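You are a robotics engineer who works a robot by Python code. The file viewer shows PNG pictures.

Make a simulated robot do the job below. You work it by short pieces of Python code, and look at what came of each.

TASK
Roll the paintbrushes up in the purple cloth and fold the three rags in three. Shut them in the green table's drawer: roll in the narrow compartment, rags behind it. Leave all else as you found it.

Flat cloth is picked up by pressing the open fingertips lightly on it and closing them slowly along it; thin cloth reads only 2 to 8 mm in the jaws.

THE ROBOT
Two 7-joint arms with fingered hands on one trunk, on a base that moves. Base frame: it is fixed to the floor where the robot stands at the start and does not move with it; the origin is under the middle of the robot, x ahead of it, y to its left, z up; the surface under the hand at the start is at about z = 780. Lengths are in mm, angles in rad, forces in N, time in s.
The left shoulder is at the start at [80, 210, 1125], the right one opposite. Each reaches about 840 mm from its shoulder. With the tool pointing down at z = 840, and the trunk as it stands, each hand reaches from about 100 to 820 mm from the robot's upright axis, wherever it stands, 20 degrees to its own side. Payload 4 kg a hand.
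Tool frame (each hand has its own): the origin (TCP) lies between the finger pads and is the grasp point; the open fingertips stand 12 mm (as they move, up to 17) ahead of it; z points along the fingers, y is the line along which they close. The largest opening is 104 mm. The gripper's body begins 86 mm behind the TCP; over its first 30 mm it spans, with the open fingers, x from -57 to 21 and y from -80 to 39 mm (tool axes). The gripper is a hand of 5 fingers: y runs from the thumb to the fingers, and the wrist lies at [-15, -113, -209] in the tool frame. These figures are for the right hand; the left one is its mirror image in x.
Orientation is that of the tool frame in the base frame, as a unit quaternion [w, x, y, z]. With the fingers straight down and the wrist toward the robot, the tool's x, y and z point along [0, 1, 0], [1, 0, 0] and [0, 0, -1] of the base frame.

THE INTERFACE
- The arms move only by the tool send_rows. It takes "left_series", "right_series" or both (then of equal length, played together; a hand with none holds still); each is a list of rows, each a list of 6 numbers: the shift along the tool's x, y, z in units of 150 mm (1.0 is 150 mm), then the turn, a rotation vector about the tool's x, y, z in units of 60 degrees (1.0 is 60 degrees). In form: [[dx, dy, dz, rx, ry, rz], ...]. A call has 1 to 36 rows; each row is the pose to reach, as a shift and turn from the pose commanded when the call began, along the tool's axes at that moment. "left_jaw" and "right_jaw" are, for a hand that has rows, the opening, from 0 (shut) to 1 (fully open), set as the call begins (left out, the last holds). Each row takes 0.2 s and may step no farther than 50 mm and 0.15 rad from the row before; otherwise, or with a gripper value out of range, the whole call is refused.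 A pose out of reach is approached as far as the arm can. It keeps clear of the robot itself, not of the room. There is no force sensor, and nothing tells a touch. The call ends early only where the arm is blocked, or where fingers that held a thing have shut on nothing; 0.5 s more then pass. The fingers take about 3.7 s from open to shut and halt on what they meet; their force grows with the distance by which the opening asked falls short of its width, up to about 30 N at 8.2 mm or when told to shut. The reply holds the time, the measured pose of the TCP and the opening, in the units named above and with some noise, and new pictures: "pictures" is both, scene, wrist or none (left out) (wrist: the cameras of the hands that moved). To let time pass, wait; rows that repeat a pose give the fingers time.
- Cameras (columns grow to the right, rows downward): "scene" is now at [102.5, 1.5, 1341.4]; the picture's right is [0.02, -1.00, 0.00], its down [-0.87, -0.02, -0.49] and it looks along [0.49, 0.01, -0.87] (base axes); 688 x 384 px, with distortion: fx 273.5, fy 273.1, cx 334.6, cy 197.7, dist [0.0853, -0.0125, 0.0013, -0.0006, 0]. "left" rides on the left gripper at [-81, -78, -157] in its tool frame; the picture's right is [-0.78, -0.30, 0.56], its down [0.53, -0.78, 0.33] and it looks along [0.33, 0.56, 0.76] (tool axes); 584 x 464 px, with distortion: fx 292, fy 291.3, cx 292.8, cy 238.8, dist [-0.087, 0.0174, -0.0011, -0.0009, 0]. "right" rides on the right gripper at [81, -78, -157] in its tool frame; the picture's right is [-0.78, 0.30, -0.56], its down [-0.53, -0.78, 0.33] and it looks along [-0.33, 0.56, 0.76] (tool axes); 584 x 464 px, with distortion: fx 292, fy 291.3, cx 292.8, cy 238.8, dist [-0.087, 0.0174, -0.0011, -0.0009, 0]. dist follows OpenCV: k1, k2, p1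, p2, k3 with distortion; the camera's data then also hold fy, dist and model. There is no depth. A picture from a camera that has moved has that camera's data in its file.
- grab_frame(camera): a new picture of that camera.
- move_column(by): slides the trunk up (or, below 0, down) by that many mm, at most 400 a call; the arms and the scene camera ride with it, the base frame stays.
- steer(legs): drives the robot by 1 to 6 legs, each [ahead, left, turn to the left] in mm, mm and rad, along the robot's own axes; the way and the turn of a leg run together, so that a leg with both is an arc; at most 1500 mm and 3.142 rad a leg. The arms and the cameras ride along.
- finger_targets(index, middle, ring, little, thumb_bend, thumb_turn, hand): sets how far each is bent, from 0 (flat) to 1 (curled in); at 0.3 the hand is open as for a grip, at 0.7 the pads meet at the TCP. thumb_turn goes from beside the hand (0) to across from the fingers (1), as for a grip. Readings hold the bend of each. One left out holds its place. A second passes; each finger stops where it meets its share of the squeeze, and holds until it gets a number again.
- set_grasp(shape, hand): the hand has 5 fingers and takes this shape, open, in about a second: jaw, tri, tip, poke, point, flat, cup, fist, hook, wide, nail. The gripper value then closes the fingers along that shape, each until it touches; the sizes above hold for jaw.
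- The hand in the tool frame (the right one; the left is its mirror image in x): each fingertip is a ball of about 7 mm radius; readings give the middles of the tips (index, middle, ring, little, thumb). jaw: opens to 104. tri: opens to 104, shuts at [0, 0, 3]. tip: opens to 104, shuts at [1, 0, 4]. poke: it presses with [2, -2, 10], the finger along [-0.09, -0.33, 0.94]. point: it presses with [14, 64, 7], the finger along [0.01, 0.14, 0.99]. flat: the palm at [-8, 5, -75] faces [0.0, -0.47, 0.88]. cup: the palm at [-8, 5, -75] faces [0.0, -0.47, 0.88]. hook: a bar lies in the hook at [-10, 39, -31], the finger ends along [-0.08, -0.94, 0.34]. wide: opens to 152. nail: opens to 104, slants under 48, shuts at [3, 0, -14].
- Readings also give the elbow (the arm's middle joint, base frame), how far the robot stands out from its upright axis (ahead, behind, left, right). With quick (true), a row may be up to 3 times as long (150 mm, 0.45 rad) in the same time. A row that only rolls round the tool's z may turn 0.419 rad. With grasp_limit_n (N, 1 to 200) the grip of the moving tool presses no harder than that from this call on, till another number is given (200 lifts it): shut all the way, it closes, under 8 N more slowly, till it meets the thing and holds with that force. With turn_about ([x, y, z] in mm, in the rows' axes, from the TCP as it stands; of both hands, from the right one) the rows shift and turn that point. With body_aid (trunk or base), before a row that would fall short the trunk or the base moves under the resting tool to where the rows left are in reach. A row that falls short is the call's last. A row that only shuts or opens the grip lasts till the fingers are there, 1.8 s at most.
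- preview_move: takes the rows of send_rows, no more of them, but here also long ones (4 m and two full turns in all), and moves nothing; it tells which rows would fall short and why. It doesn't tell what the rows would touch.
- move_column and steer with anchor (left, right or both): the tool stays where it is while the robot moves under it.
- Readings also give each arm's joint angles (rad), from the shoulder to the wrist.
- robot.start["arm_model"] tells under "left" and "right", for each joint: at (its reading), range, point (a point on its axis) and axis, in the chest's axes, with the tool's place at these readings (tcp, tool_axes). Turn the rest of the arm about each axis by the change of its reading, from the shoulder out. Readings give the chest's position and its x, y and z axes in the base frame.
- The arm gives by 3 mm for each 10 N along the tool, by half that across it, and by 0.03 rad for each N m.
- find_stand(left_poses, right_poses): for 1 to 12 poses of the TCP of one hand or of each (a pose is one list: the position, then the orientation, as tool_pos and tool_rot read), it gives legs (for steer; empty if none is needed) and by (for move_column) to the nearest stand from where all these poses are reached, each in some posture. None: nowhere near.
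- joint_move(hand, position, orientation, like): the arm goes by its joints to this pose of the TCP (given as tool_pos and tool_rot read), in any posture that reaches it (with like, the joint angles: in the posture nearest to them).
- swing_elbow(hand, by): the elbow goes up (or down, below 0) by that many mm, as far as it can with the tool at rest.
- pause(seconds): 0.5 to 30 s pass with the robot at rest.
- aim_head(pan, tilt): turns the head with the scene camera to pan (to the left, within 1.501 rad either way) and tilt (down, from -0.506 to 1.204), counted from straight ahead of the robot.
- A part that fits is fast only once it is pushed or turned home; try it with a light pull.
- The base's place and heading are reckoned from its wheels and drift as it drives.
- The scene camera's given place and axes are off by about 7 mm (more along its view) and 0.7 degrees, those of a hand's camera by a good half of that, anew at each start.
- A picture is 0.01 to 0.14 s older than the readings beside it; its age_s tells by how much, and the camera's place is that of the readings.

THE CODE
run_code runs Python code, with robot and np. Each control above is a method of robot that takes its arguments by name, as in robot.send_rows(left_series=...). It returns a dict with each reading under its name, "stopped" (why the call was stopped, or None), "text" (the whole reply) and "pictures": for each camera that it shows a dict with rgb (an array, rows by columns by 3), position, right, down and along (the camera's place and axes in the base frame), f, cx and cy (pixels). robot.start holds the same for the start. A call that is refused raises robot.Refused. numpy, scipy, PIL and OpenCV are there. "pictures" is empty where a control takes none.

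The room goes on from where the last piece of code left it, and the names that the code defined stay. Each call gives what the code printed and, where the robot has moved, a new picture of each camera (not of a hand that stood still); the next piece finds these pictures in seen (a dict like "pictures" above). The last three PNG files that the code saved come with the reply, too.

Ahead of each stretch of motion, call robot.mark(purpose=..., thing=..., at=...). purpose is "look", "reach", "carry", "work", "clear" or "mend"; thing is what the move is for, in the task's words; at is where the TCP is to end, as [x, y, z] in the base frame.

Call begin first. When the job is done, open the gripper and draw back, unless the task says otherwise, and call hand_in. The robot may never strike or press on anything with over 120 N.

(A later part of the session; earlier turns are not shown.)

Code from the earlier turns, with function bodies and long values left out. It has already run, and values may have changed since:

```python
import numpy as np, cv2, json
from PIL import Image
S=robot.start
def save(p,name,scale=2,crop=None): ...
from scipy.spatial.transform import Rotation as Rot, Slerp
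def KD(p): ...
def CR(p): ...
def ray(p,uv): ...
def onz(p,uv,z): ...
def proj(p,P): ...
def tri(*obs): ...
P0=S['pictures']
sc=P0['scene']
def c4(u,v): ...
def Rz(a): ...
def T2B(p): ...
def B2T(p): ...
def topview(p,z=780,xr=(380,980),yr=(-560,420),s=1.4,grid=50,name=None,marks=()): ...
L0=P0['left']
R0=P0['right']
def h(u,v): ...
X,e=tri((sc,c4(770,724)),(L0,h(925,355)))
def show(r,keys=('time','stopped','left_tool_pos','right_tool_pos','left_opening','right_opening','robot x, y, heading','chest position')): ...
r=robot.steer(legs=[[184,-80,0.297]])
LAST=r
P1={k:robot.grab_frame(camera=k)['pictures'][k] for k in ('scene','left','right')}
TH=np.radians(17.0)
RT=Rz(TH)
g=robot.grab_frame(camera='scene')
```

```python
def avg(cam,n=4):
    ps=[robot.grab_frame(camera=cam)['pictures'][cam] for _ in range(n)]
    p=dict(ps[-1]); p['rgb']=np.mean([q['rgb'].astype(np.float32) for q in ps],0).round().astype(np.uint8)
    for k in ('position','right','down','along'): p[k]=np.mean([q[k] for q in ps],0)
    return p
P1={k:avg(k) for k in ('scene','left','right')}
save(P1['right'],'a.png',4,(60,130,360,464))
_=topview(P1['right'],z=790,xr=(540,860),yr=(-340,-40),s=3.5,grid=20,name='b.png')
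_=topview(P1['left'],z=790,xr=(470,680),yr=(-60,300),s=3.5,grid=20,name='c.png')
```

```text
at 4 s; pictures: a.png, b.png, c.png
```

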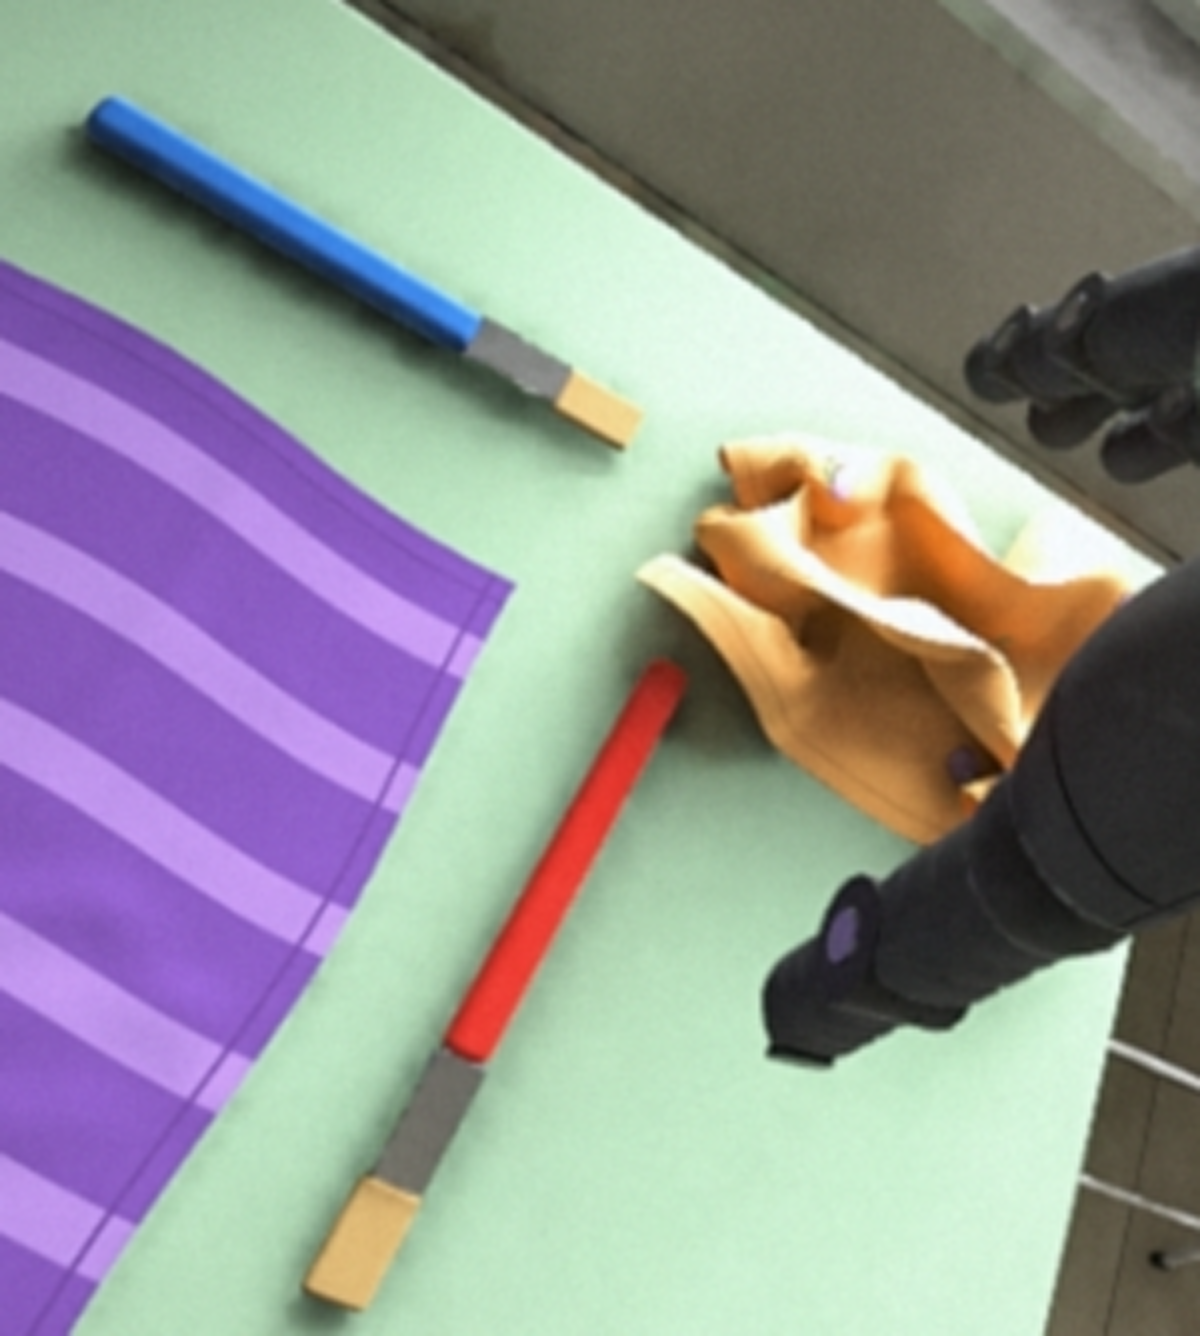

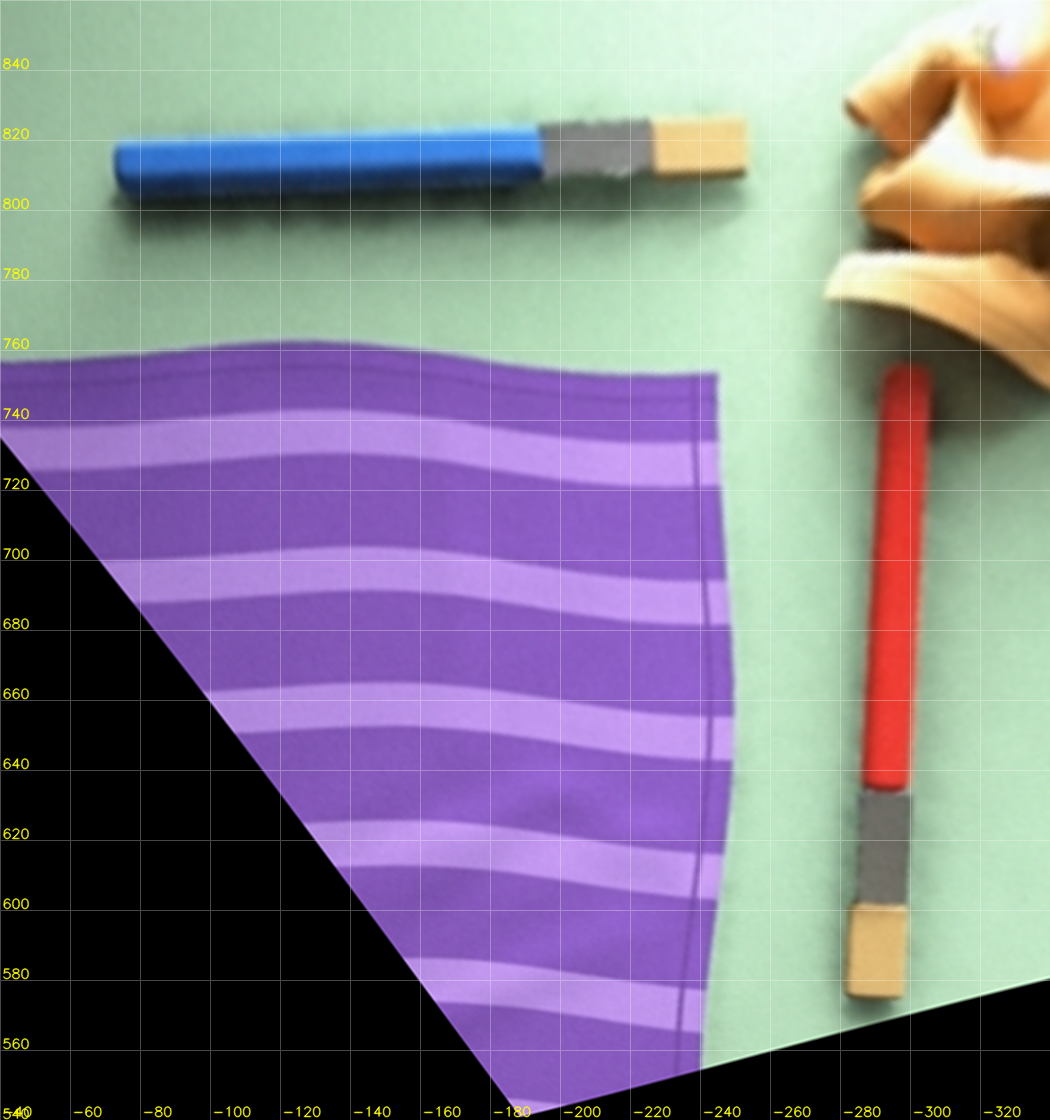

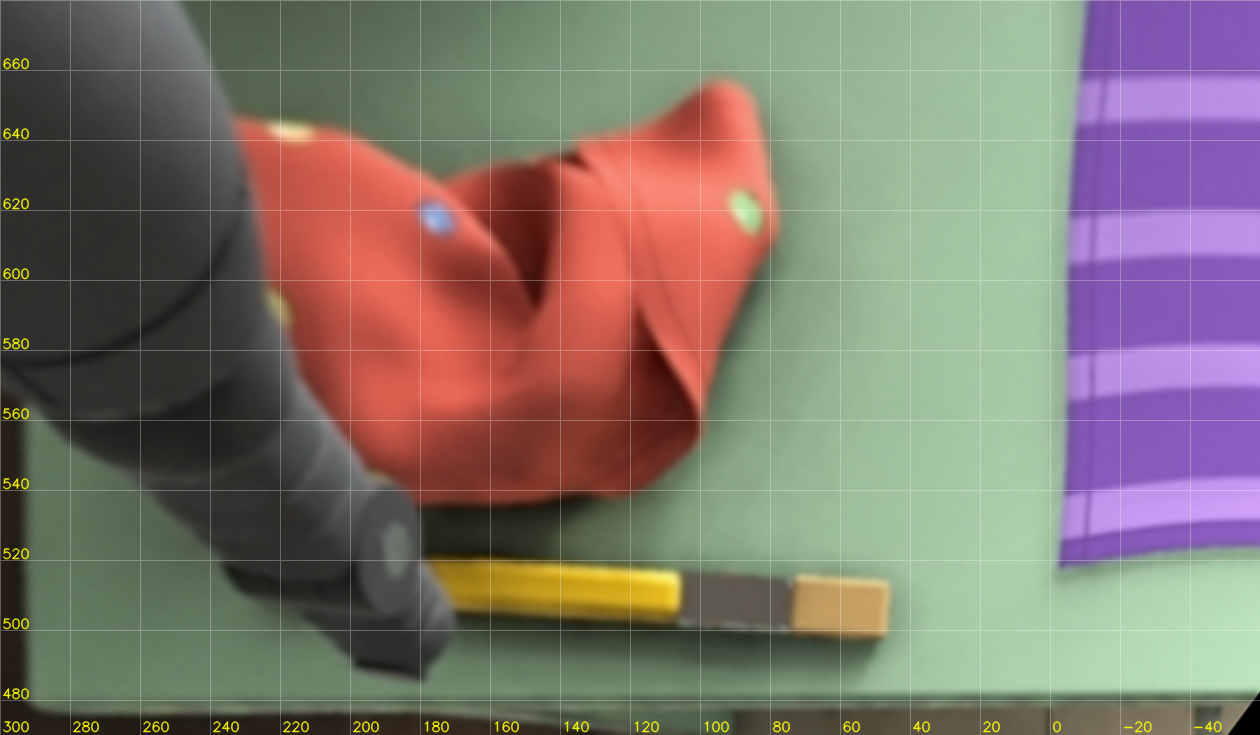

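```python
from scipy.interpolate import PchipInterpolator
RD=np.array([[0,1,0],[1,0,0],[0,0,-1.]]).T
def Rt(yaw=0,pitch=0,roll=0,spin=0):
    # tool orientation in the table frame; pitch>0: fingertips point back at the wrist side
    return Rot.from_euler('ZYX',[yaw,pitch,roll],degrees=True).as_matrix()@RD@Rz(np.radians(spin))
def q2R(q): return Rot.from_quat([q[1],q[2],q[3],q[0]]).as_matrix()
def R2q(R): x,y,z,w=Rot.from_matrix(R).as_quat(); return [w,x,y,z]
def meas(hd,r=None):
    r=r or LAST
    return B2T(r[hd+'_tool_pos']), RT.T@q2R(r[hd+'_tool_rot'])
def ypr(R): return Rot.from_matrix(R@RD.T).as_euler('ZYX',degrees=True)
CMD={hd:meas(hd) for hd in ('left','right')}
def sync(*hs):
    for hd in hs or ('left','right'): CMD[hd]=meas(hd)
def W(x,y,z,yaw=0,pitch=0,roll=0,v=None,R=None): return dict(p=np.array([x,y,z],float),R=Rt(yaw,pitch,roll) if R is None else R,v=v)
def plan(wps,v=170,w=0.55,hold=0,start=None,vmax=46,wmax=0.14):
    # wps: {hand:[waypoints]} ; v mm/s, w rad/s -> poses for each row
    start=start or CMD
    n=len(next(iter(wps.values()))); dur=np.full(n,0.2)
    for hd,L in wps.items():
        p,R=start[hd]
        for i,q in enumerate(L):
            dur[i]=max(dur[i],np.linalg.norm(q['p']-p)/(q['v'] or v),Rot.from_matrix(R.T@q['R']).magnitude()/w); p,R=q['p'],q['R']
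    k=1.0
    while True:
        t=np.r_[0,np.cumsum(dur)]; N=max(1,int(np.ceil(t[-1]*k/0.2-1e-6))); ts=np.linspace(0,t[-1],N+1)[1:]
        out={};ok=True
        for hd,L in wps.items():
            Ps=np.array([start[hd][0]]+[q['p'] for q in L]); Rs=Rot.from_matrix([start[hd][1]]+[q['R'] for q in L])
            P=PchipInterpolator(t,Ps)(ts); RR=Slerp(t,Rs)(np.clip(ts,0,t[-1]))
            allP=np.vstack([Ps[:1],P]); allR=Rot.concatenate([Rs[:1],RR])
            if np.linalg.norm(np.diff(allP,axis=0),axis=1).max()>vmax or (allR[:-1].inv()*allR[1:]).magnitude().max()>wmax: ok=False
            out[hd]=[(P[i],RR[i].as_matrix()) for i in range(N)]; out[hd]+=[out[hd][-1]]*hold
        if ok: return out
        k*=1.05
def torows(hd,poses,base=None):
    p0,R0=base or CMD[hd]
    return [[float(x) for x in np.r_[R0.T@(p-p0)/150,Rot.from_matrix(R0.T@R).as_rotvec()/(np.pi/3)]] for p,R in poses]
def prev(wps,**k):
    pl=plan(wps,**k); kw={}
    for hd,ps in pl.items():
        if len(ps)>36: ps=[ps[int(i)] for i in np.linspace(0,len(ps)-1,36).round()]
        kw[hd+'_series']=torows(hd,ps)
    return robot.preview_move(**kw)
def rep(hs=('left','right'),tips=False):
    r=LAST
    print('t=%.1f'%r['time'],'STOPPED: '+str(r['stopped']) if r['stopped'] else '')
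    for hd in hs:
        p,R=meas(hd); print(' ',hd,'pos',p,'ypr',ypr(R),'err',p-CMD[hd][0],'open',r[hd+'_opening'],'q',np.round(r[hd+'_joint angles'],2).tolist(),'elbow',B2T(r[hd+'_elbow']).round())
        if tips: print('    tips',r[hd+'_fingertips'],'bend',r[hd+'_bend'])
def send(pl,jaw=None,tips=False,quiet=False,**kw):
    global LAST
    N=len(next(iter(pl.values())))
    for a in range(0,N,36):
        k=dict(kw)
        for hd,ps in pl.items():
            k[hd+'_series']=torows(hd,ps[a:a+36])
            if a==0 and jaw and jaw.get(hd) is not None: k[hd+'_jaw']=float(np.clip(jaw[hd]/104,0,1))
        r=robot.send_rows(**k); LAST=r
        for hd,ps in pl.items(): CMD[hd]=ps[a:a+36][-1]
        if r['stopped']:
            print(r['text']); rep(list(pl),True); sync(*pl); raise RuntimeError('stopped: '+str(r['stopped']))
    if not quiet: rep(list(pl),tips)
    return r
def go(left=None,right=None,lj=None,rj=None,v=170,w=0.55,hold=0,free=False,check=True,**kw):
    wps={hd:L for hd,L in (('left',left),('right',right)) if L}
    r=send(plan(wps,v=v,w=w,hold=hold),dict(left=lj,right=rj),**kw)
    if free: sync(*wps)
    return r
def here(hd,dx=0,dy=0,dz=0,v=None): 
    p,R=CMD[hd]; return dict(p=p+[dx,dy,dz],R=R,v=v)
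def mark(purpose,thing,p): robot.mark(purpose=purpose,thing=thing,at=[float(round(x)) for x in T2B(p)])
rep()
print(prev({'right':[W(815,-163,850,2),W(815,-163,797,2),W(815,-163,850,2),W(690,-126,830,0)]})['text'])
print(prev({'right':[W(665,-295,850,-93),W(665,-295,797,-93),W(665,-295,850,-93),W(690,-126,830,0)]})['text'])
print(prev({'left':[W(511,130,850,-3),W(511,130,797,-3),W(511,130,850,-3),W(690,-126,830,0)]})['text'])
```

```text
t=4.0 
  left pos [537.1 113.7 948.8] ypr [0.1 0.1 0.2] err [0. 0. 0.] open 103.7 q [-0.05, 0.02, 0.18, 2.38, 0.08, -1.76, -0.1] elbow [236. 100. 925.]
  right pos [ 712.2 -285.   977.7] ypr [0.1 0.2 0. ] err [0. 0. 0.] open 103.7 q [-0.06, 0.58, 0.03, 1.77, -0.04, -1.7, 0.02] elbow [ 398. -306.  963.]
every row is in reach
right fingertips at the last pose, as now bent (base frame): [[750.0, 104.0, 828.0], [756.0, 88.0, 827.0], [761.0, 72.0, 831.0], [763.0, 57.0, 850.0], [640.0, 64.0, 828.0]]
every row is in reach
right fingertips at the last pose, as now bent (base frame): [[750.0, 104.0, 828.0], [756.0, 88.0, 827.0], [761.0, 72.0, 831.0], [763.0, 57.0, 850.0], [640.0, 64.0, 828.0]]
every row is in reach
left fingertips at the last pose, as now bent (base frame): [[753.0, 93.0, 827.0], [749.0, 109.0, 826.0], [745.0, 126.0, 830.0], [738.0, 139.0, 849.0], [640.0, 64.0, 828.0]]
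at 4 s; pictures: scene
```

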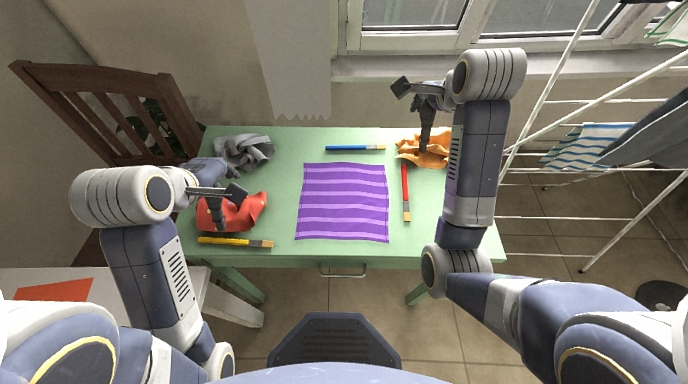

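```python
mark('reach','blue and yellow paintbrushes',[815.5,-163,822])
r=go(right=[W(800,-180,890,2),W(815.5,-163,822,2,v=90)],left=[W(513,128,880,-2.7),W(510,130,822,-2.7,v=90)],rj=36,lj=30,v=110,hold=3,tips=True)
```

```text
t=7.7 
  left pos [509.3 130.3 822.3] ypr [-2.6 -0.   0.2] err [-0.7  0.3  0.3] open 28.9 q [0.01, -0.43, 0.2, 2.17, 0.24, -1.12, -0.26] elbow [107.  98. 960.]
    tips [[-5.7, 21.9, 3.6], [11.9, 22.0, 3.7], [27.3, 23.4, -0.2], [43.8, 23.8, -11.5], [0.0, -23.7, 3.6]] bend [0.58, 0.59, 0.58, 0.59, 0.59, 1.0]
  right pos [ 814.4 -163.   822.6] ypr [ 2.2 -0.1 -0.1] err [-1.1 -0.   0.6] open 37.6 q [-0.26, 0.68, -0.06, 1.01, -0.15, -1.06, 0.31] elbow [ 418. -273.  979.]
    tips [[6.0, 24.9, 4.2], [-11.1, 25.0, 2.6], [-26.8, 24.8, 1.0], [-42.7, 28.0, -12.3], [0.5, -25.7, 3.7]] bend [0.56, 0.56, 0.56, 0.56, 0.55, 1.0]
at 8 s; pictures: scene, right, left
```

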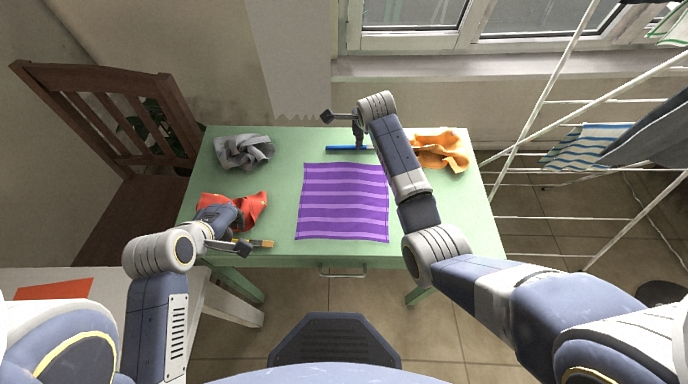

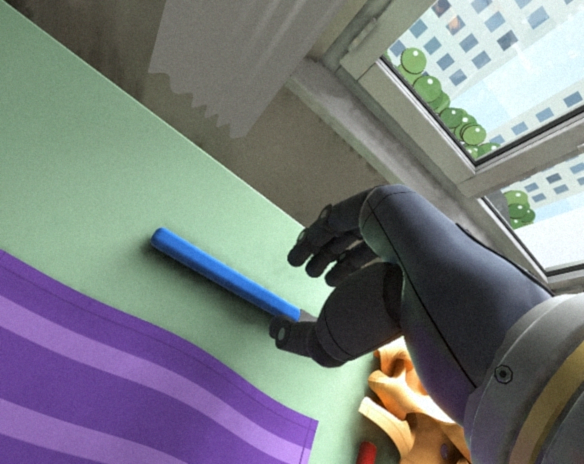

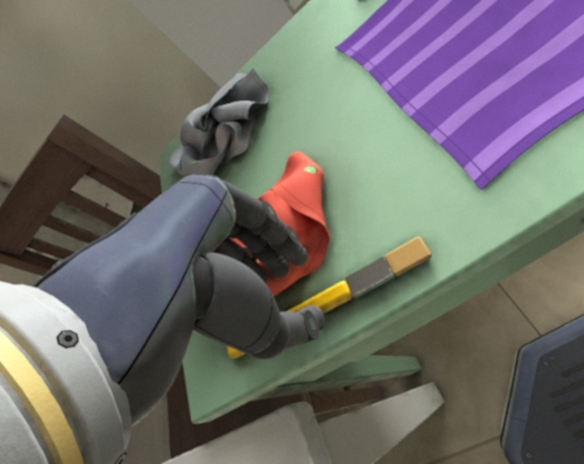

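```python
def snap(n=3): return {k:avg(k,n) for k in ('scene','left','right')}
P2=snap(); R2=LAST
def tipsB(hd,r=None):
    r=r or LAST
    return np.array(r[hd+'_tool_pos'])+np.array(r[hd+'_fingertips'])@q2R(r[hd+'_tool_rot']).T
def view(p,name,scale=2,crop=None,pts=(),balls=()):
    crop=crop or (0,0,p['rgb'].shape[1],p['rgb'].shape[0])
    im=cv2.resize(np.ascontiguousarray(p['rgb'][crop[1]:crop[3],crop[0]:crop[2]]),None,fx=scale,fy=scale,interpolation=cv2.INTER_CUBIC)
    f=lambda uv:(int(round((uv[0]-crop[0]+.5)*scale-.5)),int(round((uv[1]-crop[1]+.5)*scale-.5)))
    for b in balls:
        d=(b-p['position'])@p['along']; cv2.circle(im,f(proj(p,b)),int(7*p['f']/d*scale),(255,255,0),1,cv2.LINE_AA)
    for q in pts: cv2.drawMarker(im,f(proj(p,T2B(q))),(0,255,255),cv2.MARKER_CROSS,12,1)
    Image.fromarray(im).save(name)
    return lambda u,v:(crop[0]+(u+.5)/scale-.5,crop[1]+(v+.5)/scale-.5)
view(P2['right'],'a.png',5,(140,200,380,440),balls=tipsB('right'))
view(P2['left'],'b.png',5,(220,160,500,380),balls=tipsB('left'))
def corner(p,uv,w=4):
    g=cv2.cvtColor(p['rgb'],cv2.COLOR_RGB2LAB)[:,:,1].astype(np.float32)
    c=cv2.cornerSubPix(g,np.array([[uv]],np.float32),(w,w),(-1,-1),(3,50,0.001)); return c[0,0]
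FR=[(P1['right'],corner(P1['right'],(188,276))),(P2['right'],corner(P2['right'],(318,420))),(P1['left'],corner(P1['left'],(549,14)))]
FL=[(P1['left'],corner(P1['left'],(383,132))),(P2['left'],corner(P2['left'],(337,48)))]
NL=[(P1['left'],corner(P1['left'],(493,282))),(P2['left'],corner(P2['left'],(482,188)))]
for nm,o in (('FR',FR),('FR r',FR[:2]),('FL',FL),('NL',NL)):
    X,e=tri(*o); print(nm,B2T(X),e,[B2T(onz(p,uv,781)) for p,uv in o],[uv for p,uv in o])
```

```text
FR [ 756.4 -245.5  781.1] [0.4, 0.7, 0.6] [array([ 756.2, -245.7,  781. ]), array([ 756.3, -244.6,  781. ]), array([ 757.3, -246.3,  781. ])] [array([188.2, 275.6], dtype=float32), array([317.8, 420.8], dtype=float32), array([548.8,  12.7], dtype=float32)]
FR r [ 756.6 -245.9  779.5] [0.1, 0.1] [array([ 756.2, -245.7,  781. ]), array([ 756.3, -244.6,  781. ])] [array([188.2, 275.6], dtype=float32), array([317.8, 420.8], dtype=float32)]
FL [763.5 -10.5 779.2] [1.0, 1.0] [array([762.2,  -9.3, 781. ]), array([760.1, -10.8, 781. ])] [array([381.2, 131.8], dtype=float32), array([335. ,  46.8], dtype=float32)]
NL [520.8  -5.  773.7] [0.8, 0.8] [array([519.9,  -3.6, 781. ]), array([517.1,  -3.7, 781. ])] [array([491.4, 282.4], dtype=float32), array([480.6, 189.3], dtype=float32)]
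at 8 s; pictures: a.png, b.png
```

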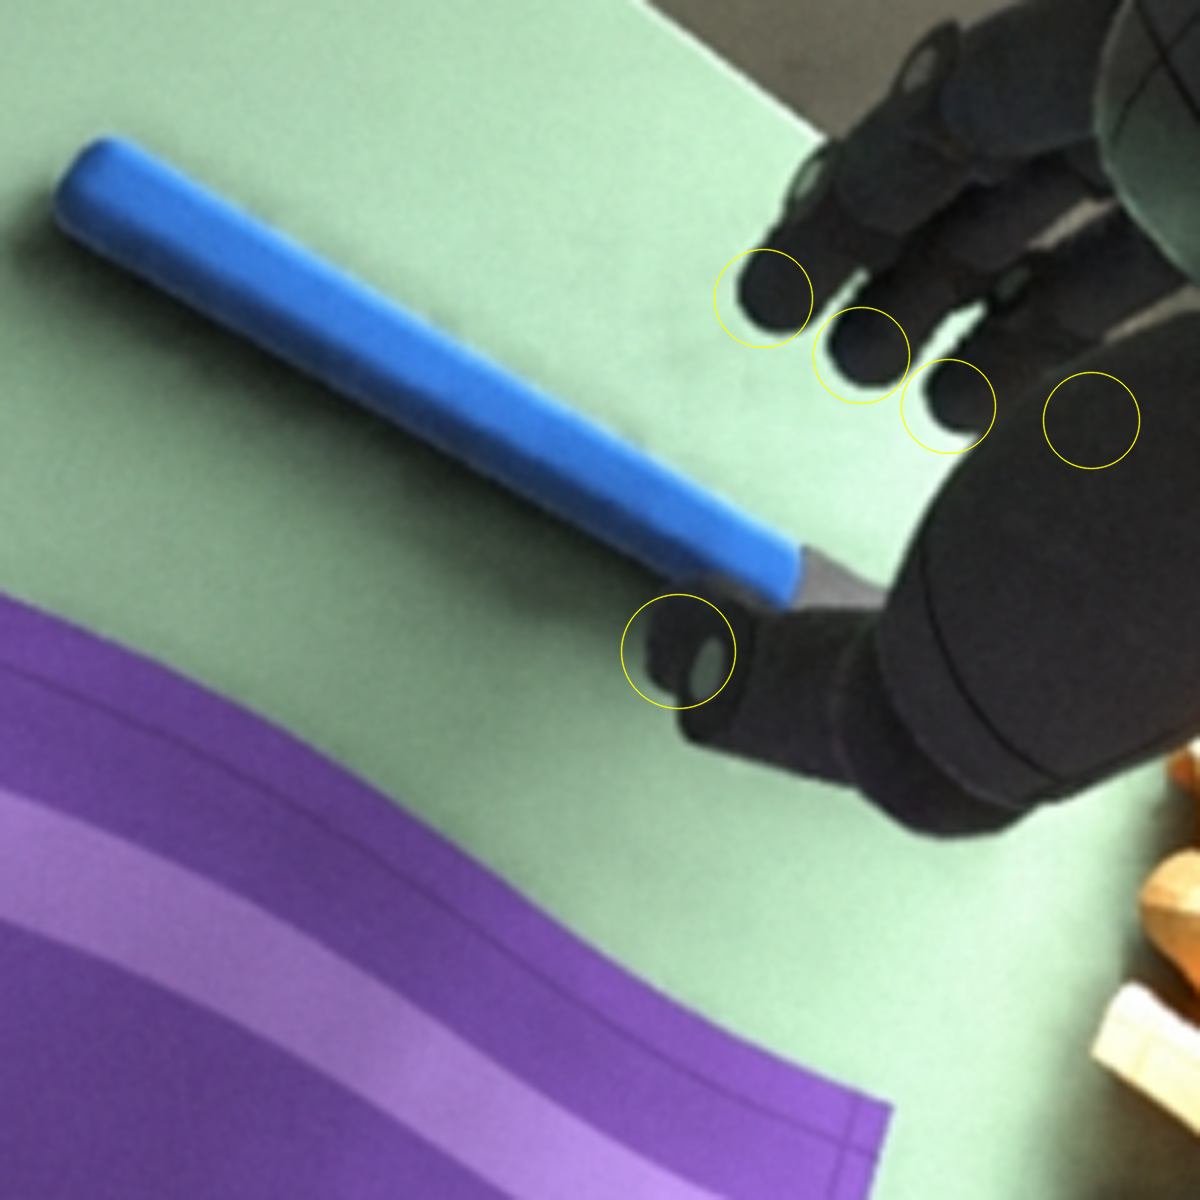

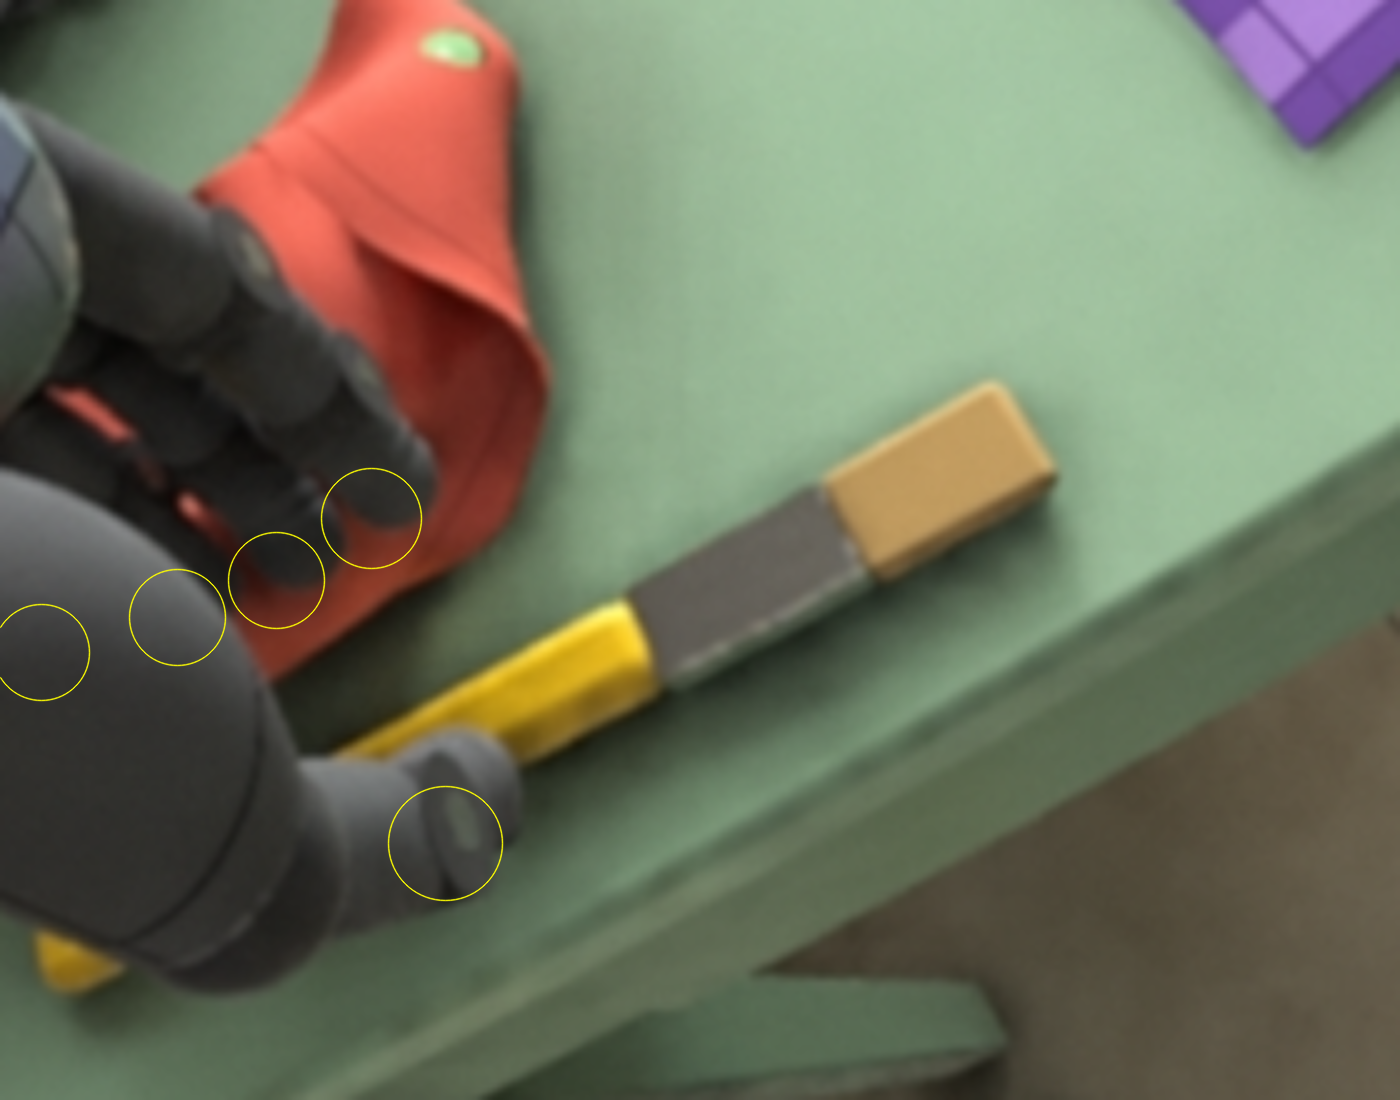

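```python
def pix(p,uvs,name,r=14,scale=8):
    tiles=[]
    for (pp,uv,lab) in uvs:
        u,v=uv; M=np.array([[scale,0,(r-u)*scale],[0,scale,(r-v)*scale]],np.float32)
        t=cv2.warpAffine(np.ascontiguousarray(pp['rgb']),M,(2*r*scale,2*r*scale),flags=cv2.INTER_CUBIC)
        cv2.drawMarker(t,(r*scale,r*scale),(255,255,0),cv2.MARKER_CROSS,14,1); cv2.putText(t,lab,(3,14),0,.45,(255,255,255),1); tiles.append(t)
    while len(tiles)%6: tiles.append(np.zeros_like(tiles[0]))
    Image.fromarray(np.vstack([np.hstack(tiles[i:i+6]) for i in range(0,len(tiles),6)])).save(name)
PP={'0':P0,'1':P1,'2':P2}
feat={'FR':[756.4,-245.5,781],'FL':[762,-10,781],'NL':[519,-4,781],'NR':[515,-240,781],'tNL':[479,302,780],'tFR':[905,-510,780],'tFL':[902,305,780]}
OBS=[]
for f,X in feat.items():
    for s,P in PP.items():
        for c in ('scene','left','right'):
            p=P[c]; Xs=np.array(X,float)+([2,7,0] if c=='scene' else 0)
            uv=proj(p,T2B(Xs)); Hh,Ww=p['rgb'].shape[:2]
            if 6<uv[0]<Ww-6 and 6<uv[1]<Hh-6: OBS.append([f,s,c,uv])
pix(None,[(PP[s][c],uv,f'{i} {f} {s} {c}') for i,(f,s,c,uv) in enumerate(OBS)],'a.png')
```

```text
at 8 s; pictures: a.png
```

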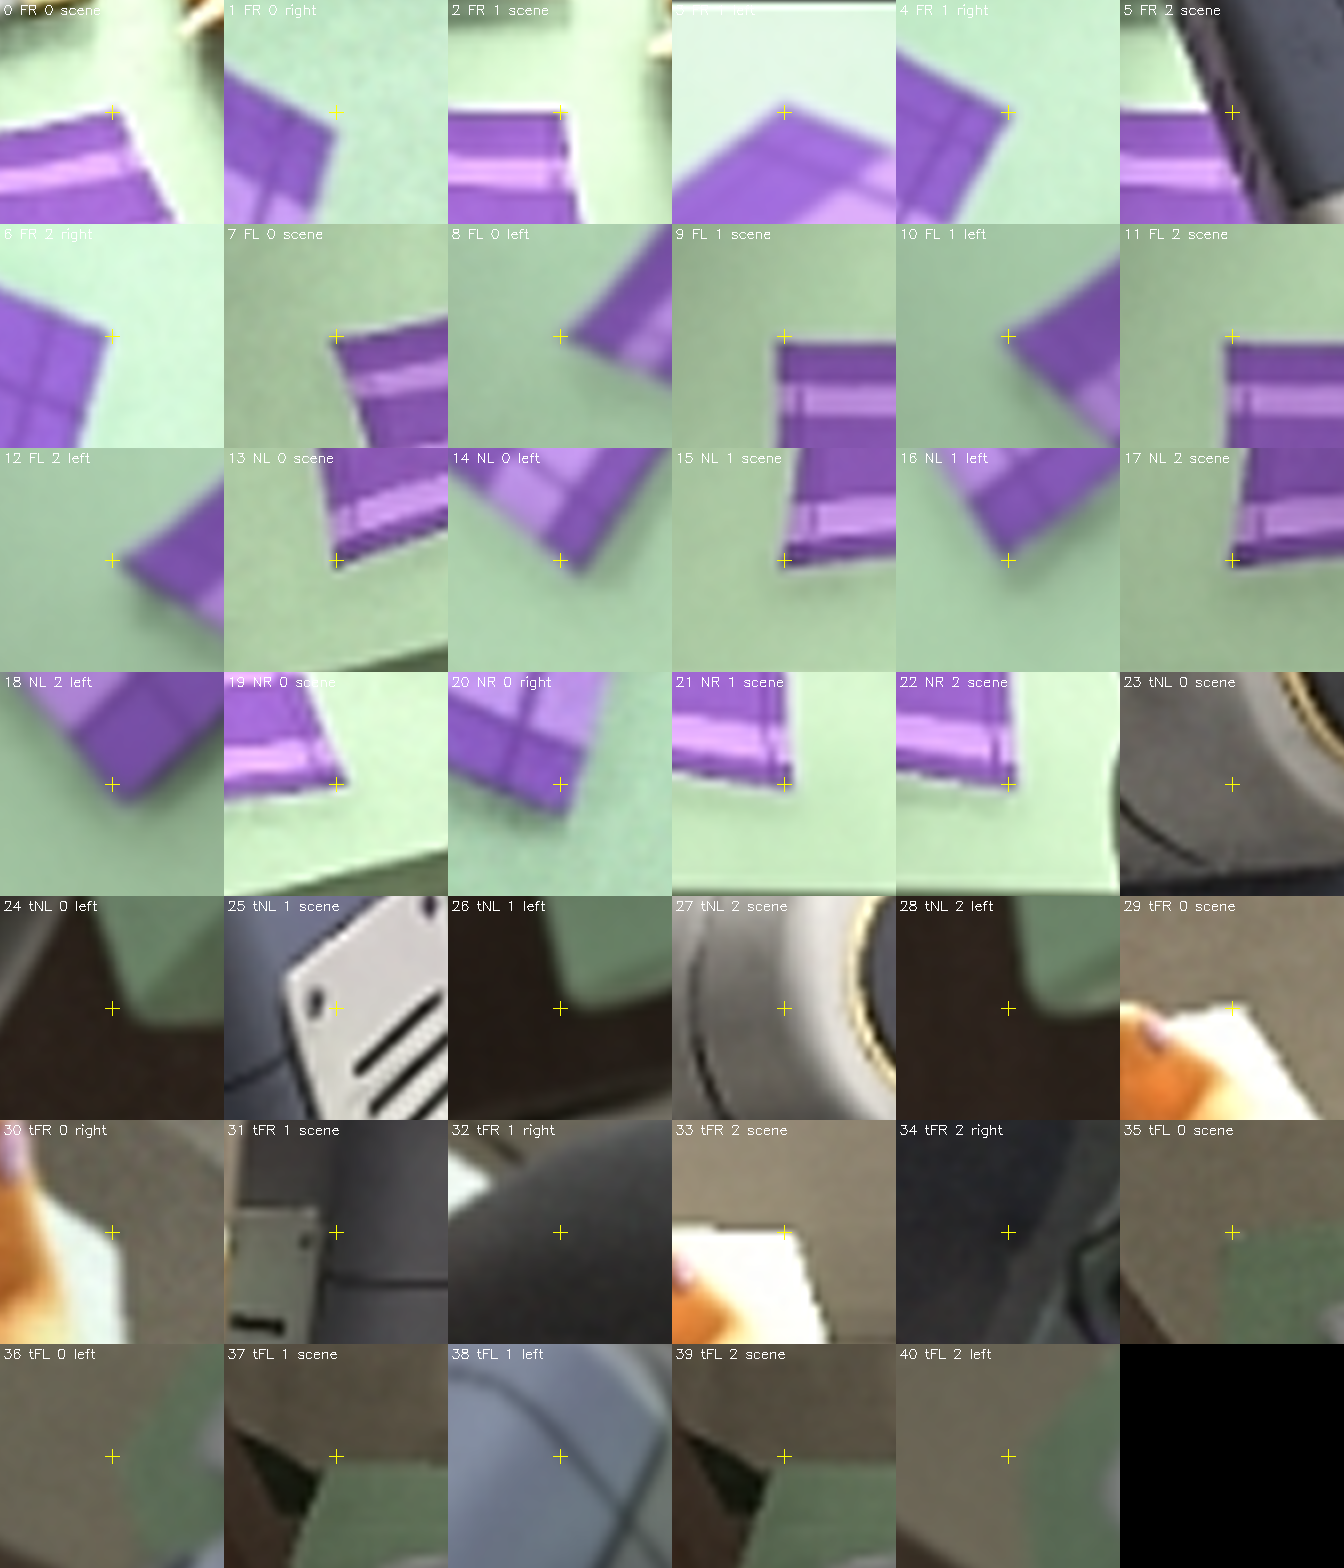

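```python
from scipy.optimize import least_squares
# clicked positions in the tile sheet
clk={0:(122,108),1:(337,131),2:(566,110),3:(786,97),4:(1014,114),6:(110,335),7:(331,341),8:(565,338),9:(776,342),10:(1001,342),11:(1225,342),12:(118,563),13:(334,571),14:(580,578),15:(778,572),16:(1006,558),17:(1226,572),18:(127,807),19:(350,787),20:(567,822),21:(794,792),22:(1018,792),29:(1243,1004),30:(117,1246),33:(794,1229),35:(1223,1228),37:(327,1461),39:(774,1461)}
BA=[]
for i,(u,v) in clk.items():
    f,s,c,uv=OBS[i]; BA.append((f,s,c,PP[s][c],uv+(np.array([u-224*(i%6)-112,v-224*(i//6)-112]))/8))
TIP=[]
def cv(crop,s,u,v): return np.array([crop[0]+(u+.5)/s-.5,crop[1]+(v+.5)/s-.5])
for j,uv in zip((0,1,2),((780,292),(872,345),(966,392))): TIP.append(('right',P2['right'],tipsB('right',R2)[j],cv((140,200),5,*uv)))
for j,uv in zip((0,1,4),((390,482),(298,543),(468,786))): TIP.append(('left',P2['left'],tipsB('left',R2)[j],cv((220,160),5,*uv)))
CAL={c:np.zeros(6) for c in ('scene','left','right')}
def fix(p,c,e=None):
    e=CAL[c] if e is None else e
    q=dict(p); C=CR(p); q['position']=np.array(p['position'])+e[:3]@C
    C2=Rot.from_rotvec(e[3:]/1000).as_matrix()@C; q['right'],q['down'],q['along']=C2; return q
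names=sorted({b[0] for b in BA})
def res(x,z0=780.5,verbose=False):
    E=dict(zip(('scene','left','right'),x[:18].reshape(3,6))); odo=x[18:21]; z=x[21]; F=dict(zip(names,x[22:].reshape(-1,2))); o=[]
    for f,s,c,p,uv in BA:
        X=T2B(np.r_[F[f],z+(0 if f[0]=='t' else 1.5)])
        if s=='0': X=Rz(odo[2]/1000)@X+[odo[0],odo[1],0]
        o+=list((proj(fix(p,c,E[c]),X)-uv)/0.5)
    for c,p,X,uv in TIP: o+=list((proj(fix(p,c,E[c]),X)-uv)/1.8)
    o+=list(E['scene']/[5,5,7,10,10,10])+list(E['left']/[3,3,4,6,6,6])+list(E['right']/[3,3,4,6,6,6])+list(odo/[3,3,4])+[(z-780)/3]
    return np.array(o)
x0=np.r_[np.zeros(21),780,np.ravel([feat[n][:2] for n in names])]
sol=least_squares(res,x0); x=sol.x
print(x[:18].reshape(3,6),x[18:22],dict(zip(names,x[22:].reshape(-1,2))),np.sqrt(np.mean(sol.fun**2)))
print(np.sqrt(np.diag(np.linalg.inv(sol.jac.T@sol.jac)))[:22]); print(sol.fun[2*len(BA):2*len(BA)+12])
CAL.update(zip(('scene','left','right'),x[:18].reshape(3,6)))
_=topview(fix(P2['right'],'right'),z=790,xr=(740,860),yr=(-260,-40),s=4,grid=20,name='a.png')
_=topview(fix(P2['left'],'left'),z=790,xr=(470,600),yr=(0,260),s=4,grid=20,name='b.png')
```

```text
[[ 1.2  1.3  0.9  3.9 -4.   2.3]
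 [-3.9  3.8 -2.5  8.1 -6.  -1.7]
 [-1.9  1.1 -2.6 -0.2  1.6  0.7]] [ -2.    2.1  -2.  778.5] {'FL': array([756. ,  -5.2]), 'FR': array([ 753.7, -244.5]), 'NL': array([513.1,  -0.1]), 'NR': array([ 511. , -240.4]), 'tFL': array([894.7, 308.2]), 'tFR': array([ 904.2, -510.5])} 0.4606681544047425
[2.9 2.8 2.3 3.6 3.8 2.9 0.8 1.  1.6 2.9 2.5 2.3 1.  1.1 1.8 3.9 3.7 2.5 0.8 1.2 1.7 1.5]
[-0.2 -0.2  0.4  0.1 -0.6  0.5  0.  -0.4 -0.3 -0.3 -0.2  1. ]
at 8 s; pictures: a.png, b.png
```

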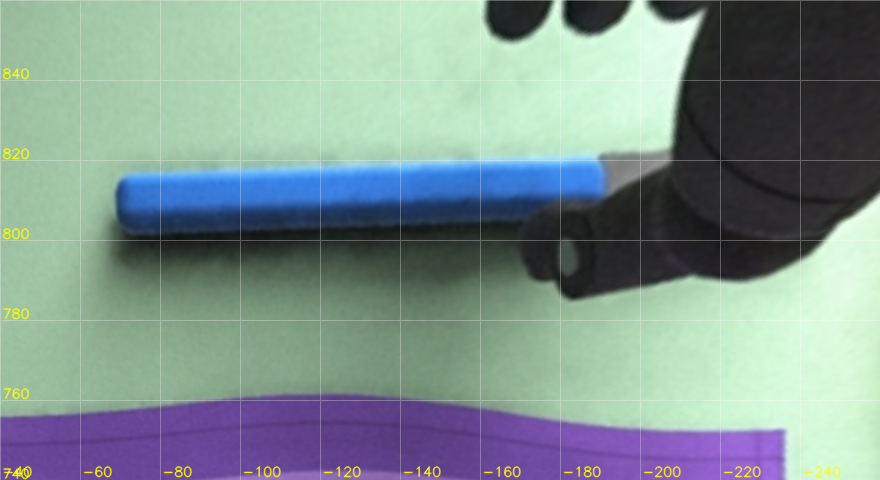

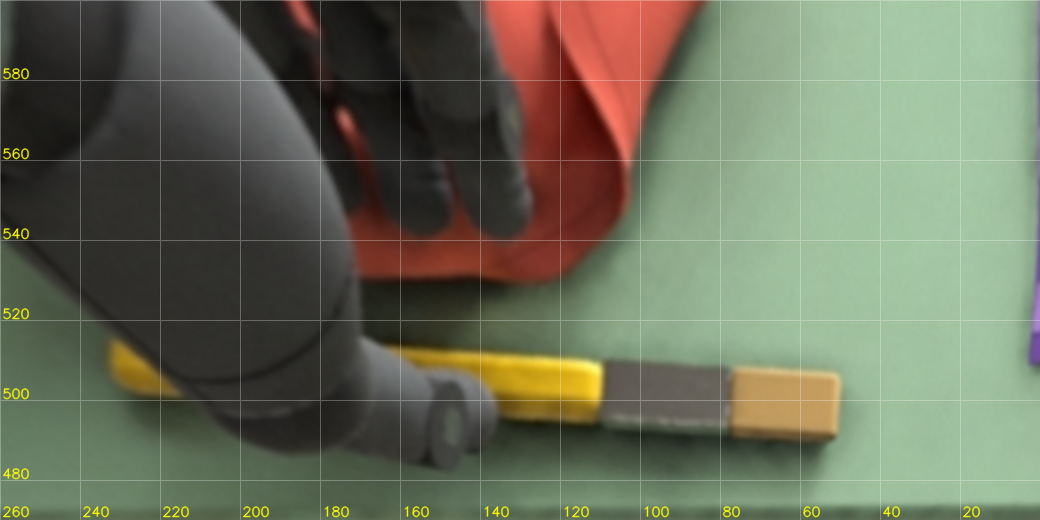

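```python
def snap(n=3,cams=('scene','left','right')): return {k:fix(avg(k,n),k) for k in cams}
sync()
mark('reach','blue and yellow paintbrushes',[813.5,-160,790])
r=go(right=[W(813.5,-160,808,2),W(813.5,-160,789.5,2,v=30)],left=[W(503.5,133,810,-3),W(503.5,133,789.5,-3,v=30)],v=60,hold=1,tips=True)
```

```text
t=9.0 
  left pos [503.4 133.1 791.2] ypr [-3.1 -0.1  0.1] err [-0.1  0.1  1.7] open 28.9 q [0.01, -0.47, 0.21, 2.08, 0.27, -0.99, -0.3] elbow [ 96.  97. 967.]
    tips [[-5.7, 21.9, 3.6], [11.9, 22.0, 3.7], [27.3, 23.4, -0.2], [43.8, 23.8, -11.5], [0.0, -23.7, 3.6]] bend [0.58, 0.59, 0.58, 0.59, 0.59, 1.0]
  right pos [ 814.3 -160.   791.7] ypr [1.6 0.  0. ] err [0.8 0.  2.2] open 37.6 q [-0.26, 0.67, -0.06, 0.92, -0.17, -0.97, 0.35] elbow [ 416. -272.  977.]
    tips [[6.0, 23.7, 4.1], [-11.1, 25.0, 2.6], [-26.8, 24.8, 1.0], [-42.7, 28.0, -12.3], [0.5, -25.7, 3.7]] bend [0.57, 0.56, 0.56, 0.56, 0.55, 1.0]
at 9 s; pictures: scene, right, left
```

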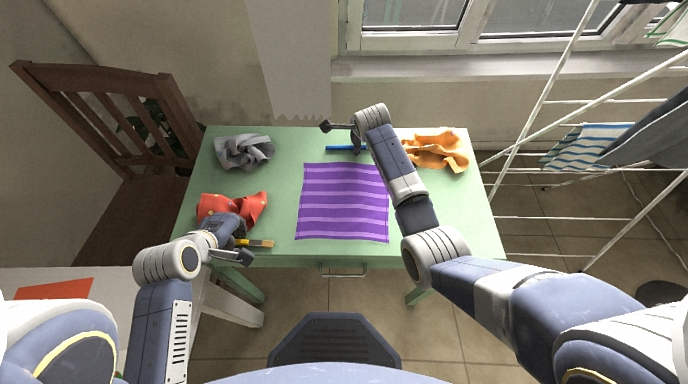

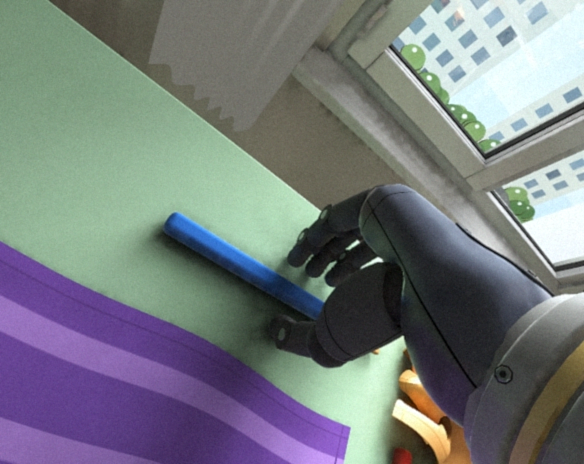

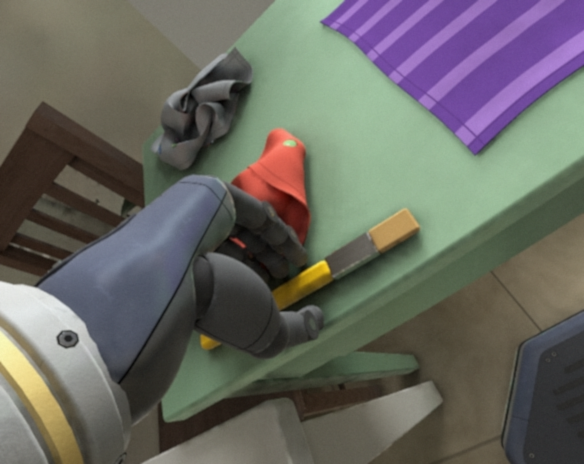

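```python
r=go(right=[here('right',dz=2.5)],left=[here('left',dz=2.3)],rj=0,lj=0,hold=5,tips=True,grasp_limit_n=10)
```

```text
t=10.7 
  left pos [503.2 133.  792.2] ypr [-3.2  0.1  0.1] err [-0.3 -0.   0.4] open 6.8 q [0.01, -0.47, 0.21, 2.09, 0.27, -1.0, -0.3] elbow [ 96.  97. 967.]
    tips [[-7.5, 9.2, 5.2], [11.8, 11.3, 3.7], [28.0, 10.1, 1.6], [43.0, 5.2, -12.2], [-1.4, -16.6, 4.1]] bend [0.66, 0.67, 0.68, 0.71, 0.66, 1.0]
  right pos [ 814.3 -159.4  792.4] ypr [ 1.7  0.1 -0.1] err [0.8 0.6 0.4] open 12.2 q [-0.26, 0.67, -0.06, 0.92, -0.17, -0.97, 0.35] elbow [ 416. -272.  977.]
    tips [[5.5, 12.1, 4.4], [-10.2, 10.5, 4.5], [-28.5, 8.5, -0.6], [-42.0, 6.8, -12.4], [0.2, -19.4, 3.3]] bend [0.66, 0.67, 0.69, 0.71, 0.62, 1.0]
at 11 s; pictures: scene, right, left
```

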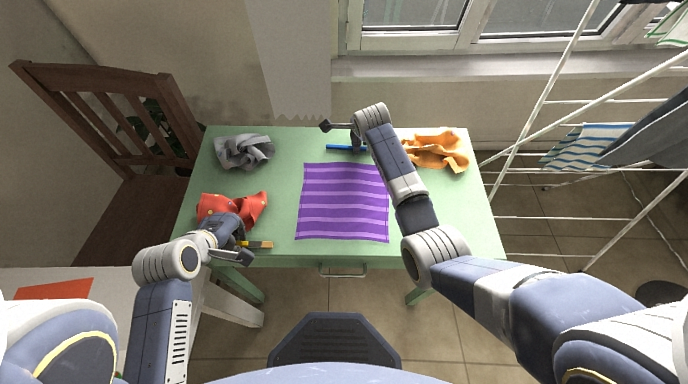

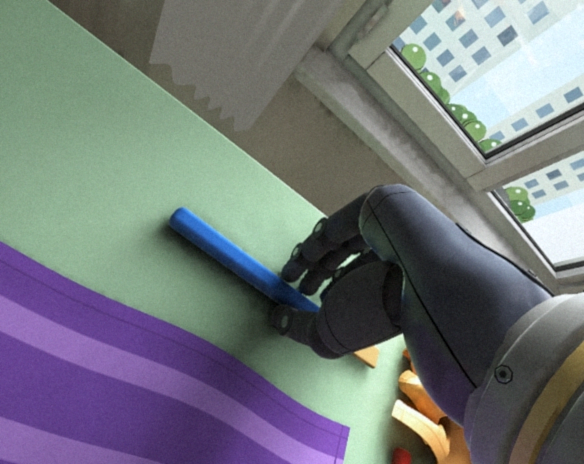

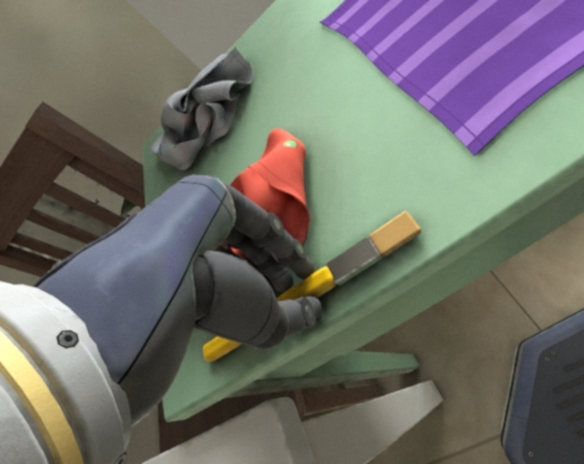

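```python
mark('carry','blue paintbrush onto the purple cloth',[670,-127,812])
r=go(right=[here('right',dz=25,v=70),W(740,-143,835,1.5),W(672,-127,815,3)],left=[here('left',dx=-3,dz=40,v=80),W(530,128,865,-2),W(590,120,875,0)],v=130,tips=True)
P3=snap()
_=topview(P3['right'],z=813,xr=(600,760),yr=(-260,20),s=4,grid=20,name='a.png')
_=topview(P3['left'],z=873,xr=(520,660),yr=(0,260),s=4,grid=20,name='b.png')
```

```text
t=13.0 
  left pos [590.5 119.1 875.2] ypr [ 0.1 -0.2 -0. ] err [ 0.5 -0.9  0.2] open 6.8 q [-0.04, -0.03, 0.17, 2.09, 0.08, -1.42, -0.11] elbow [222. 101. 926.]
    tips [[-6.9, 10.8, 5.1], [11.8, 11.3, 3.7], [28.0, 10.1, 1.6], [43.0, 5.2, -12.2], [-1.4, -16.6, 4.1]] bend [0.66, 0.67, 0.68, 0.71, 0.66, 1.0]
  right pos [ 672.4 -126.3  815.3] ypr [ 2.8 -0.1 -0.1] err [0.4 0.7 0.3] open 10.3 q [-0.4, 0.29, -0.13, 1.54, -0.26, -1.25, 0.5] elbow [ 312. -293.  931.]
    tips [[5.9, 11.3, 4.0], [-10.2, 10.5, 4.5], [-28.5, 8.5, -0.6], [-43.3, 6.5, -12.5], [-0.2, -17.3, 3.2]] bend [0.66, 0.68, 0.7, 0.71, 0.63, 1.0]
at 13 s; pictures: scene, right, left, a.png, b.png
```

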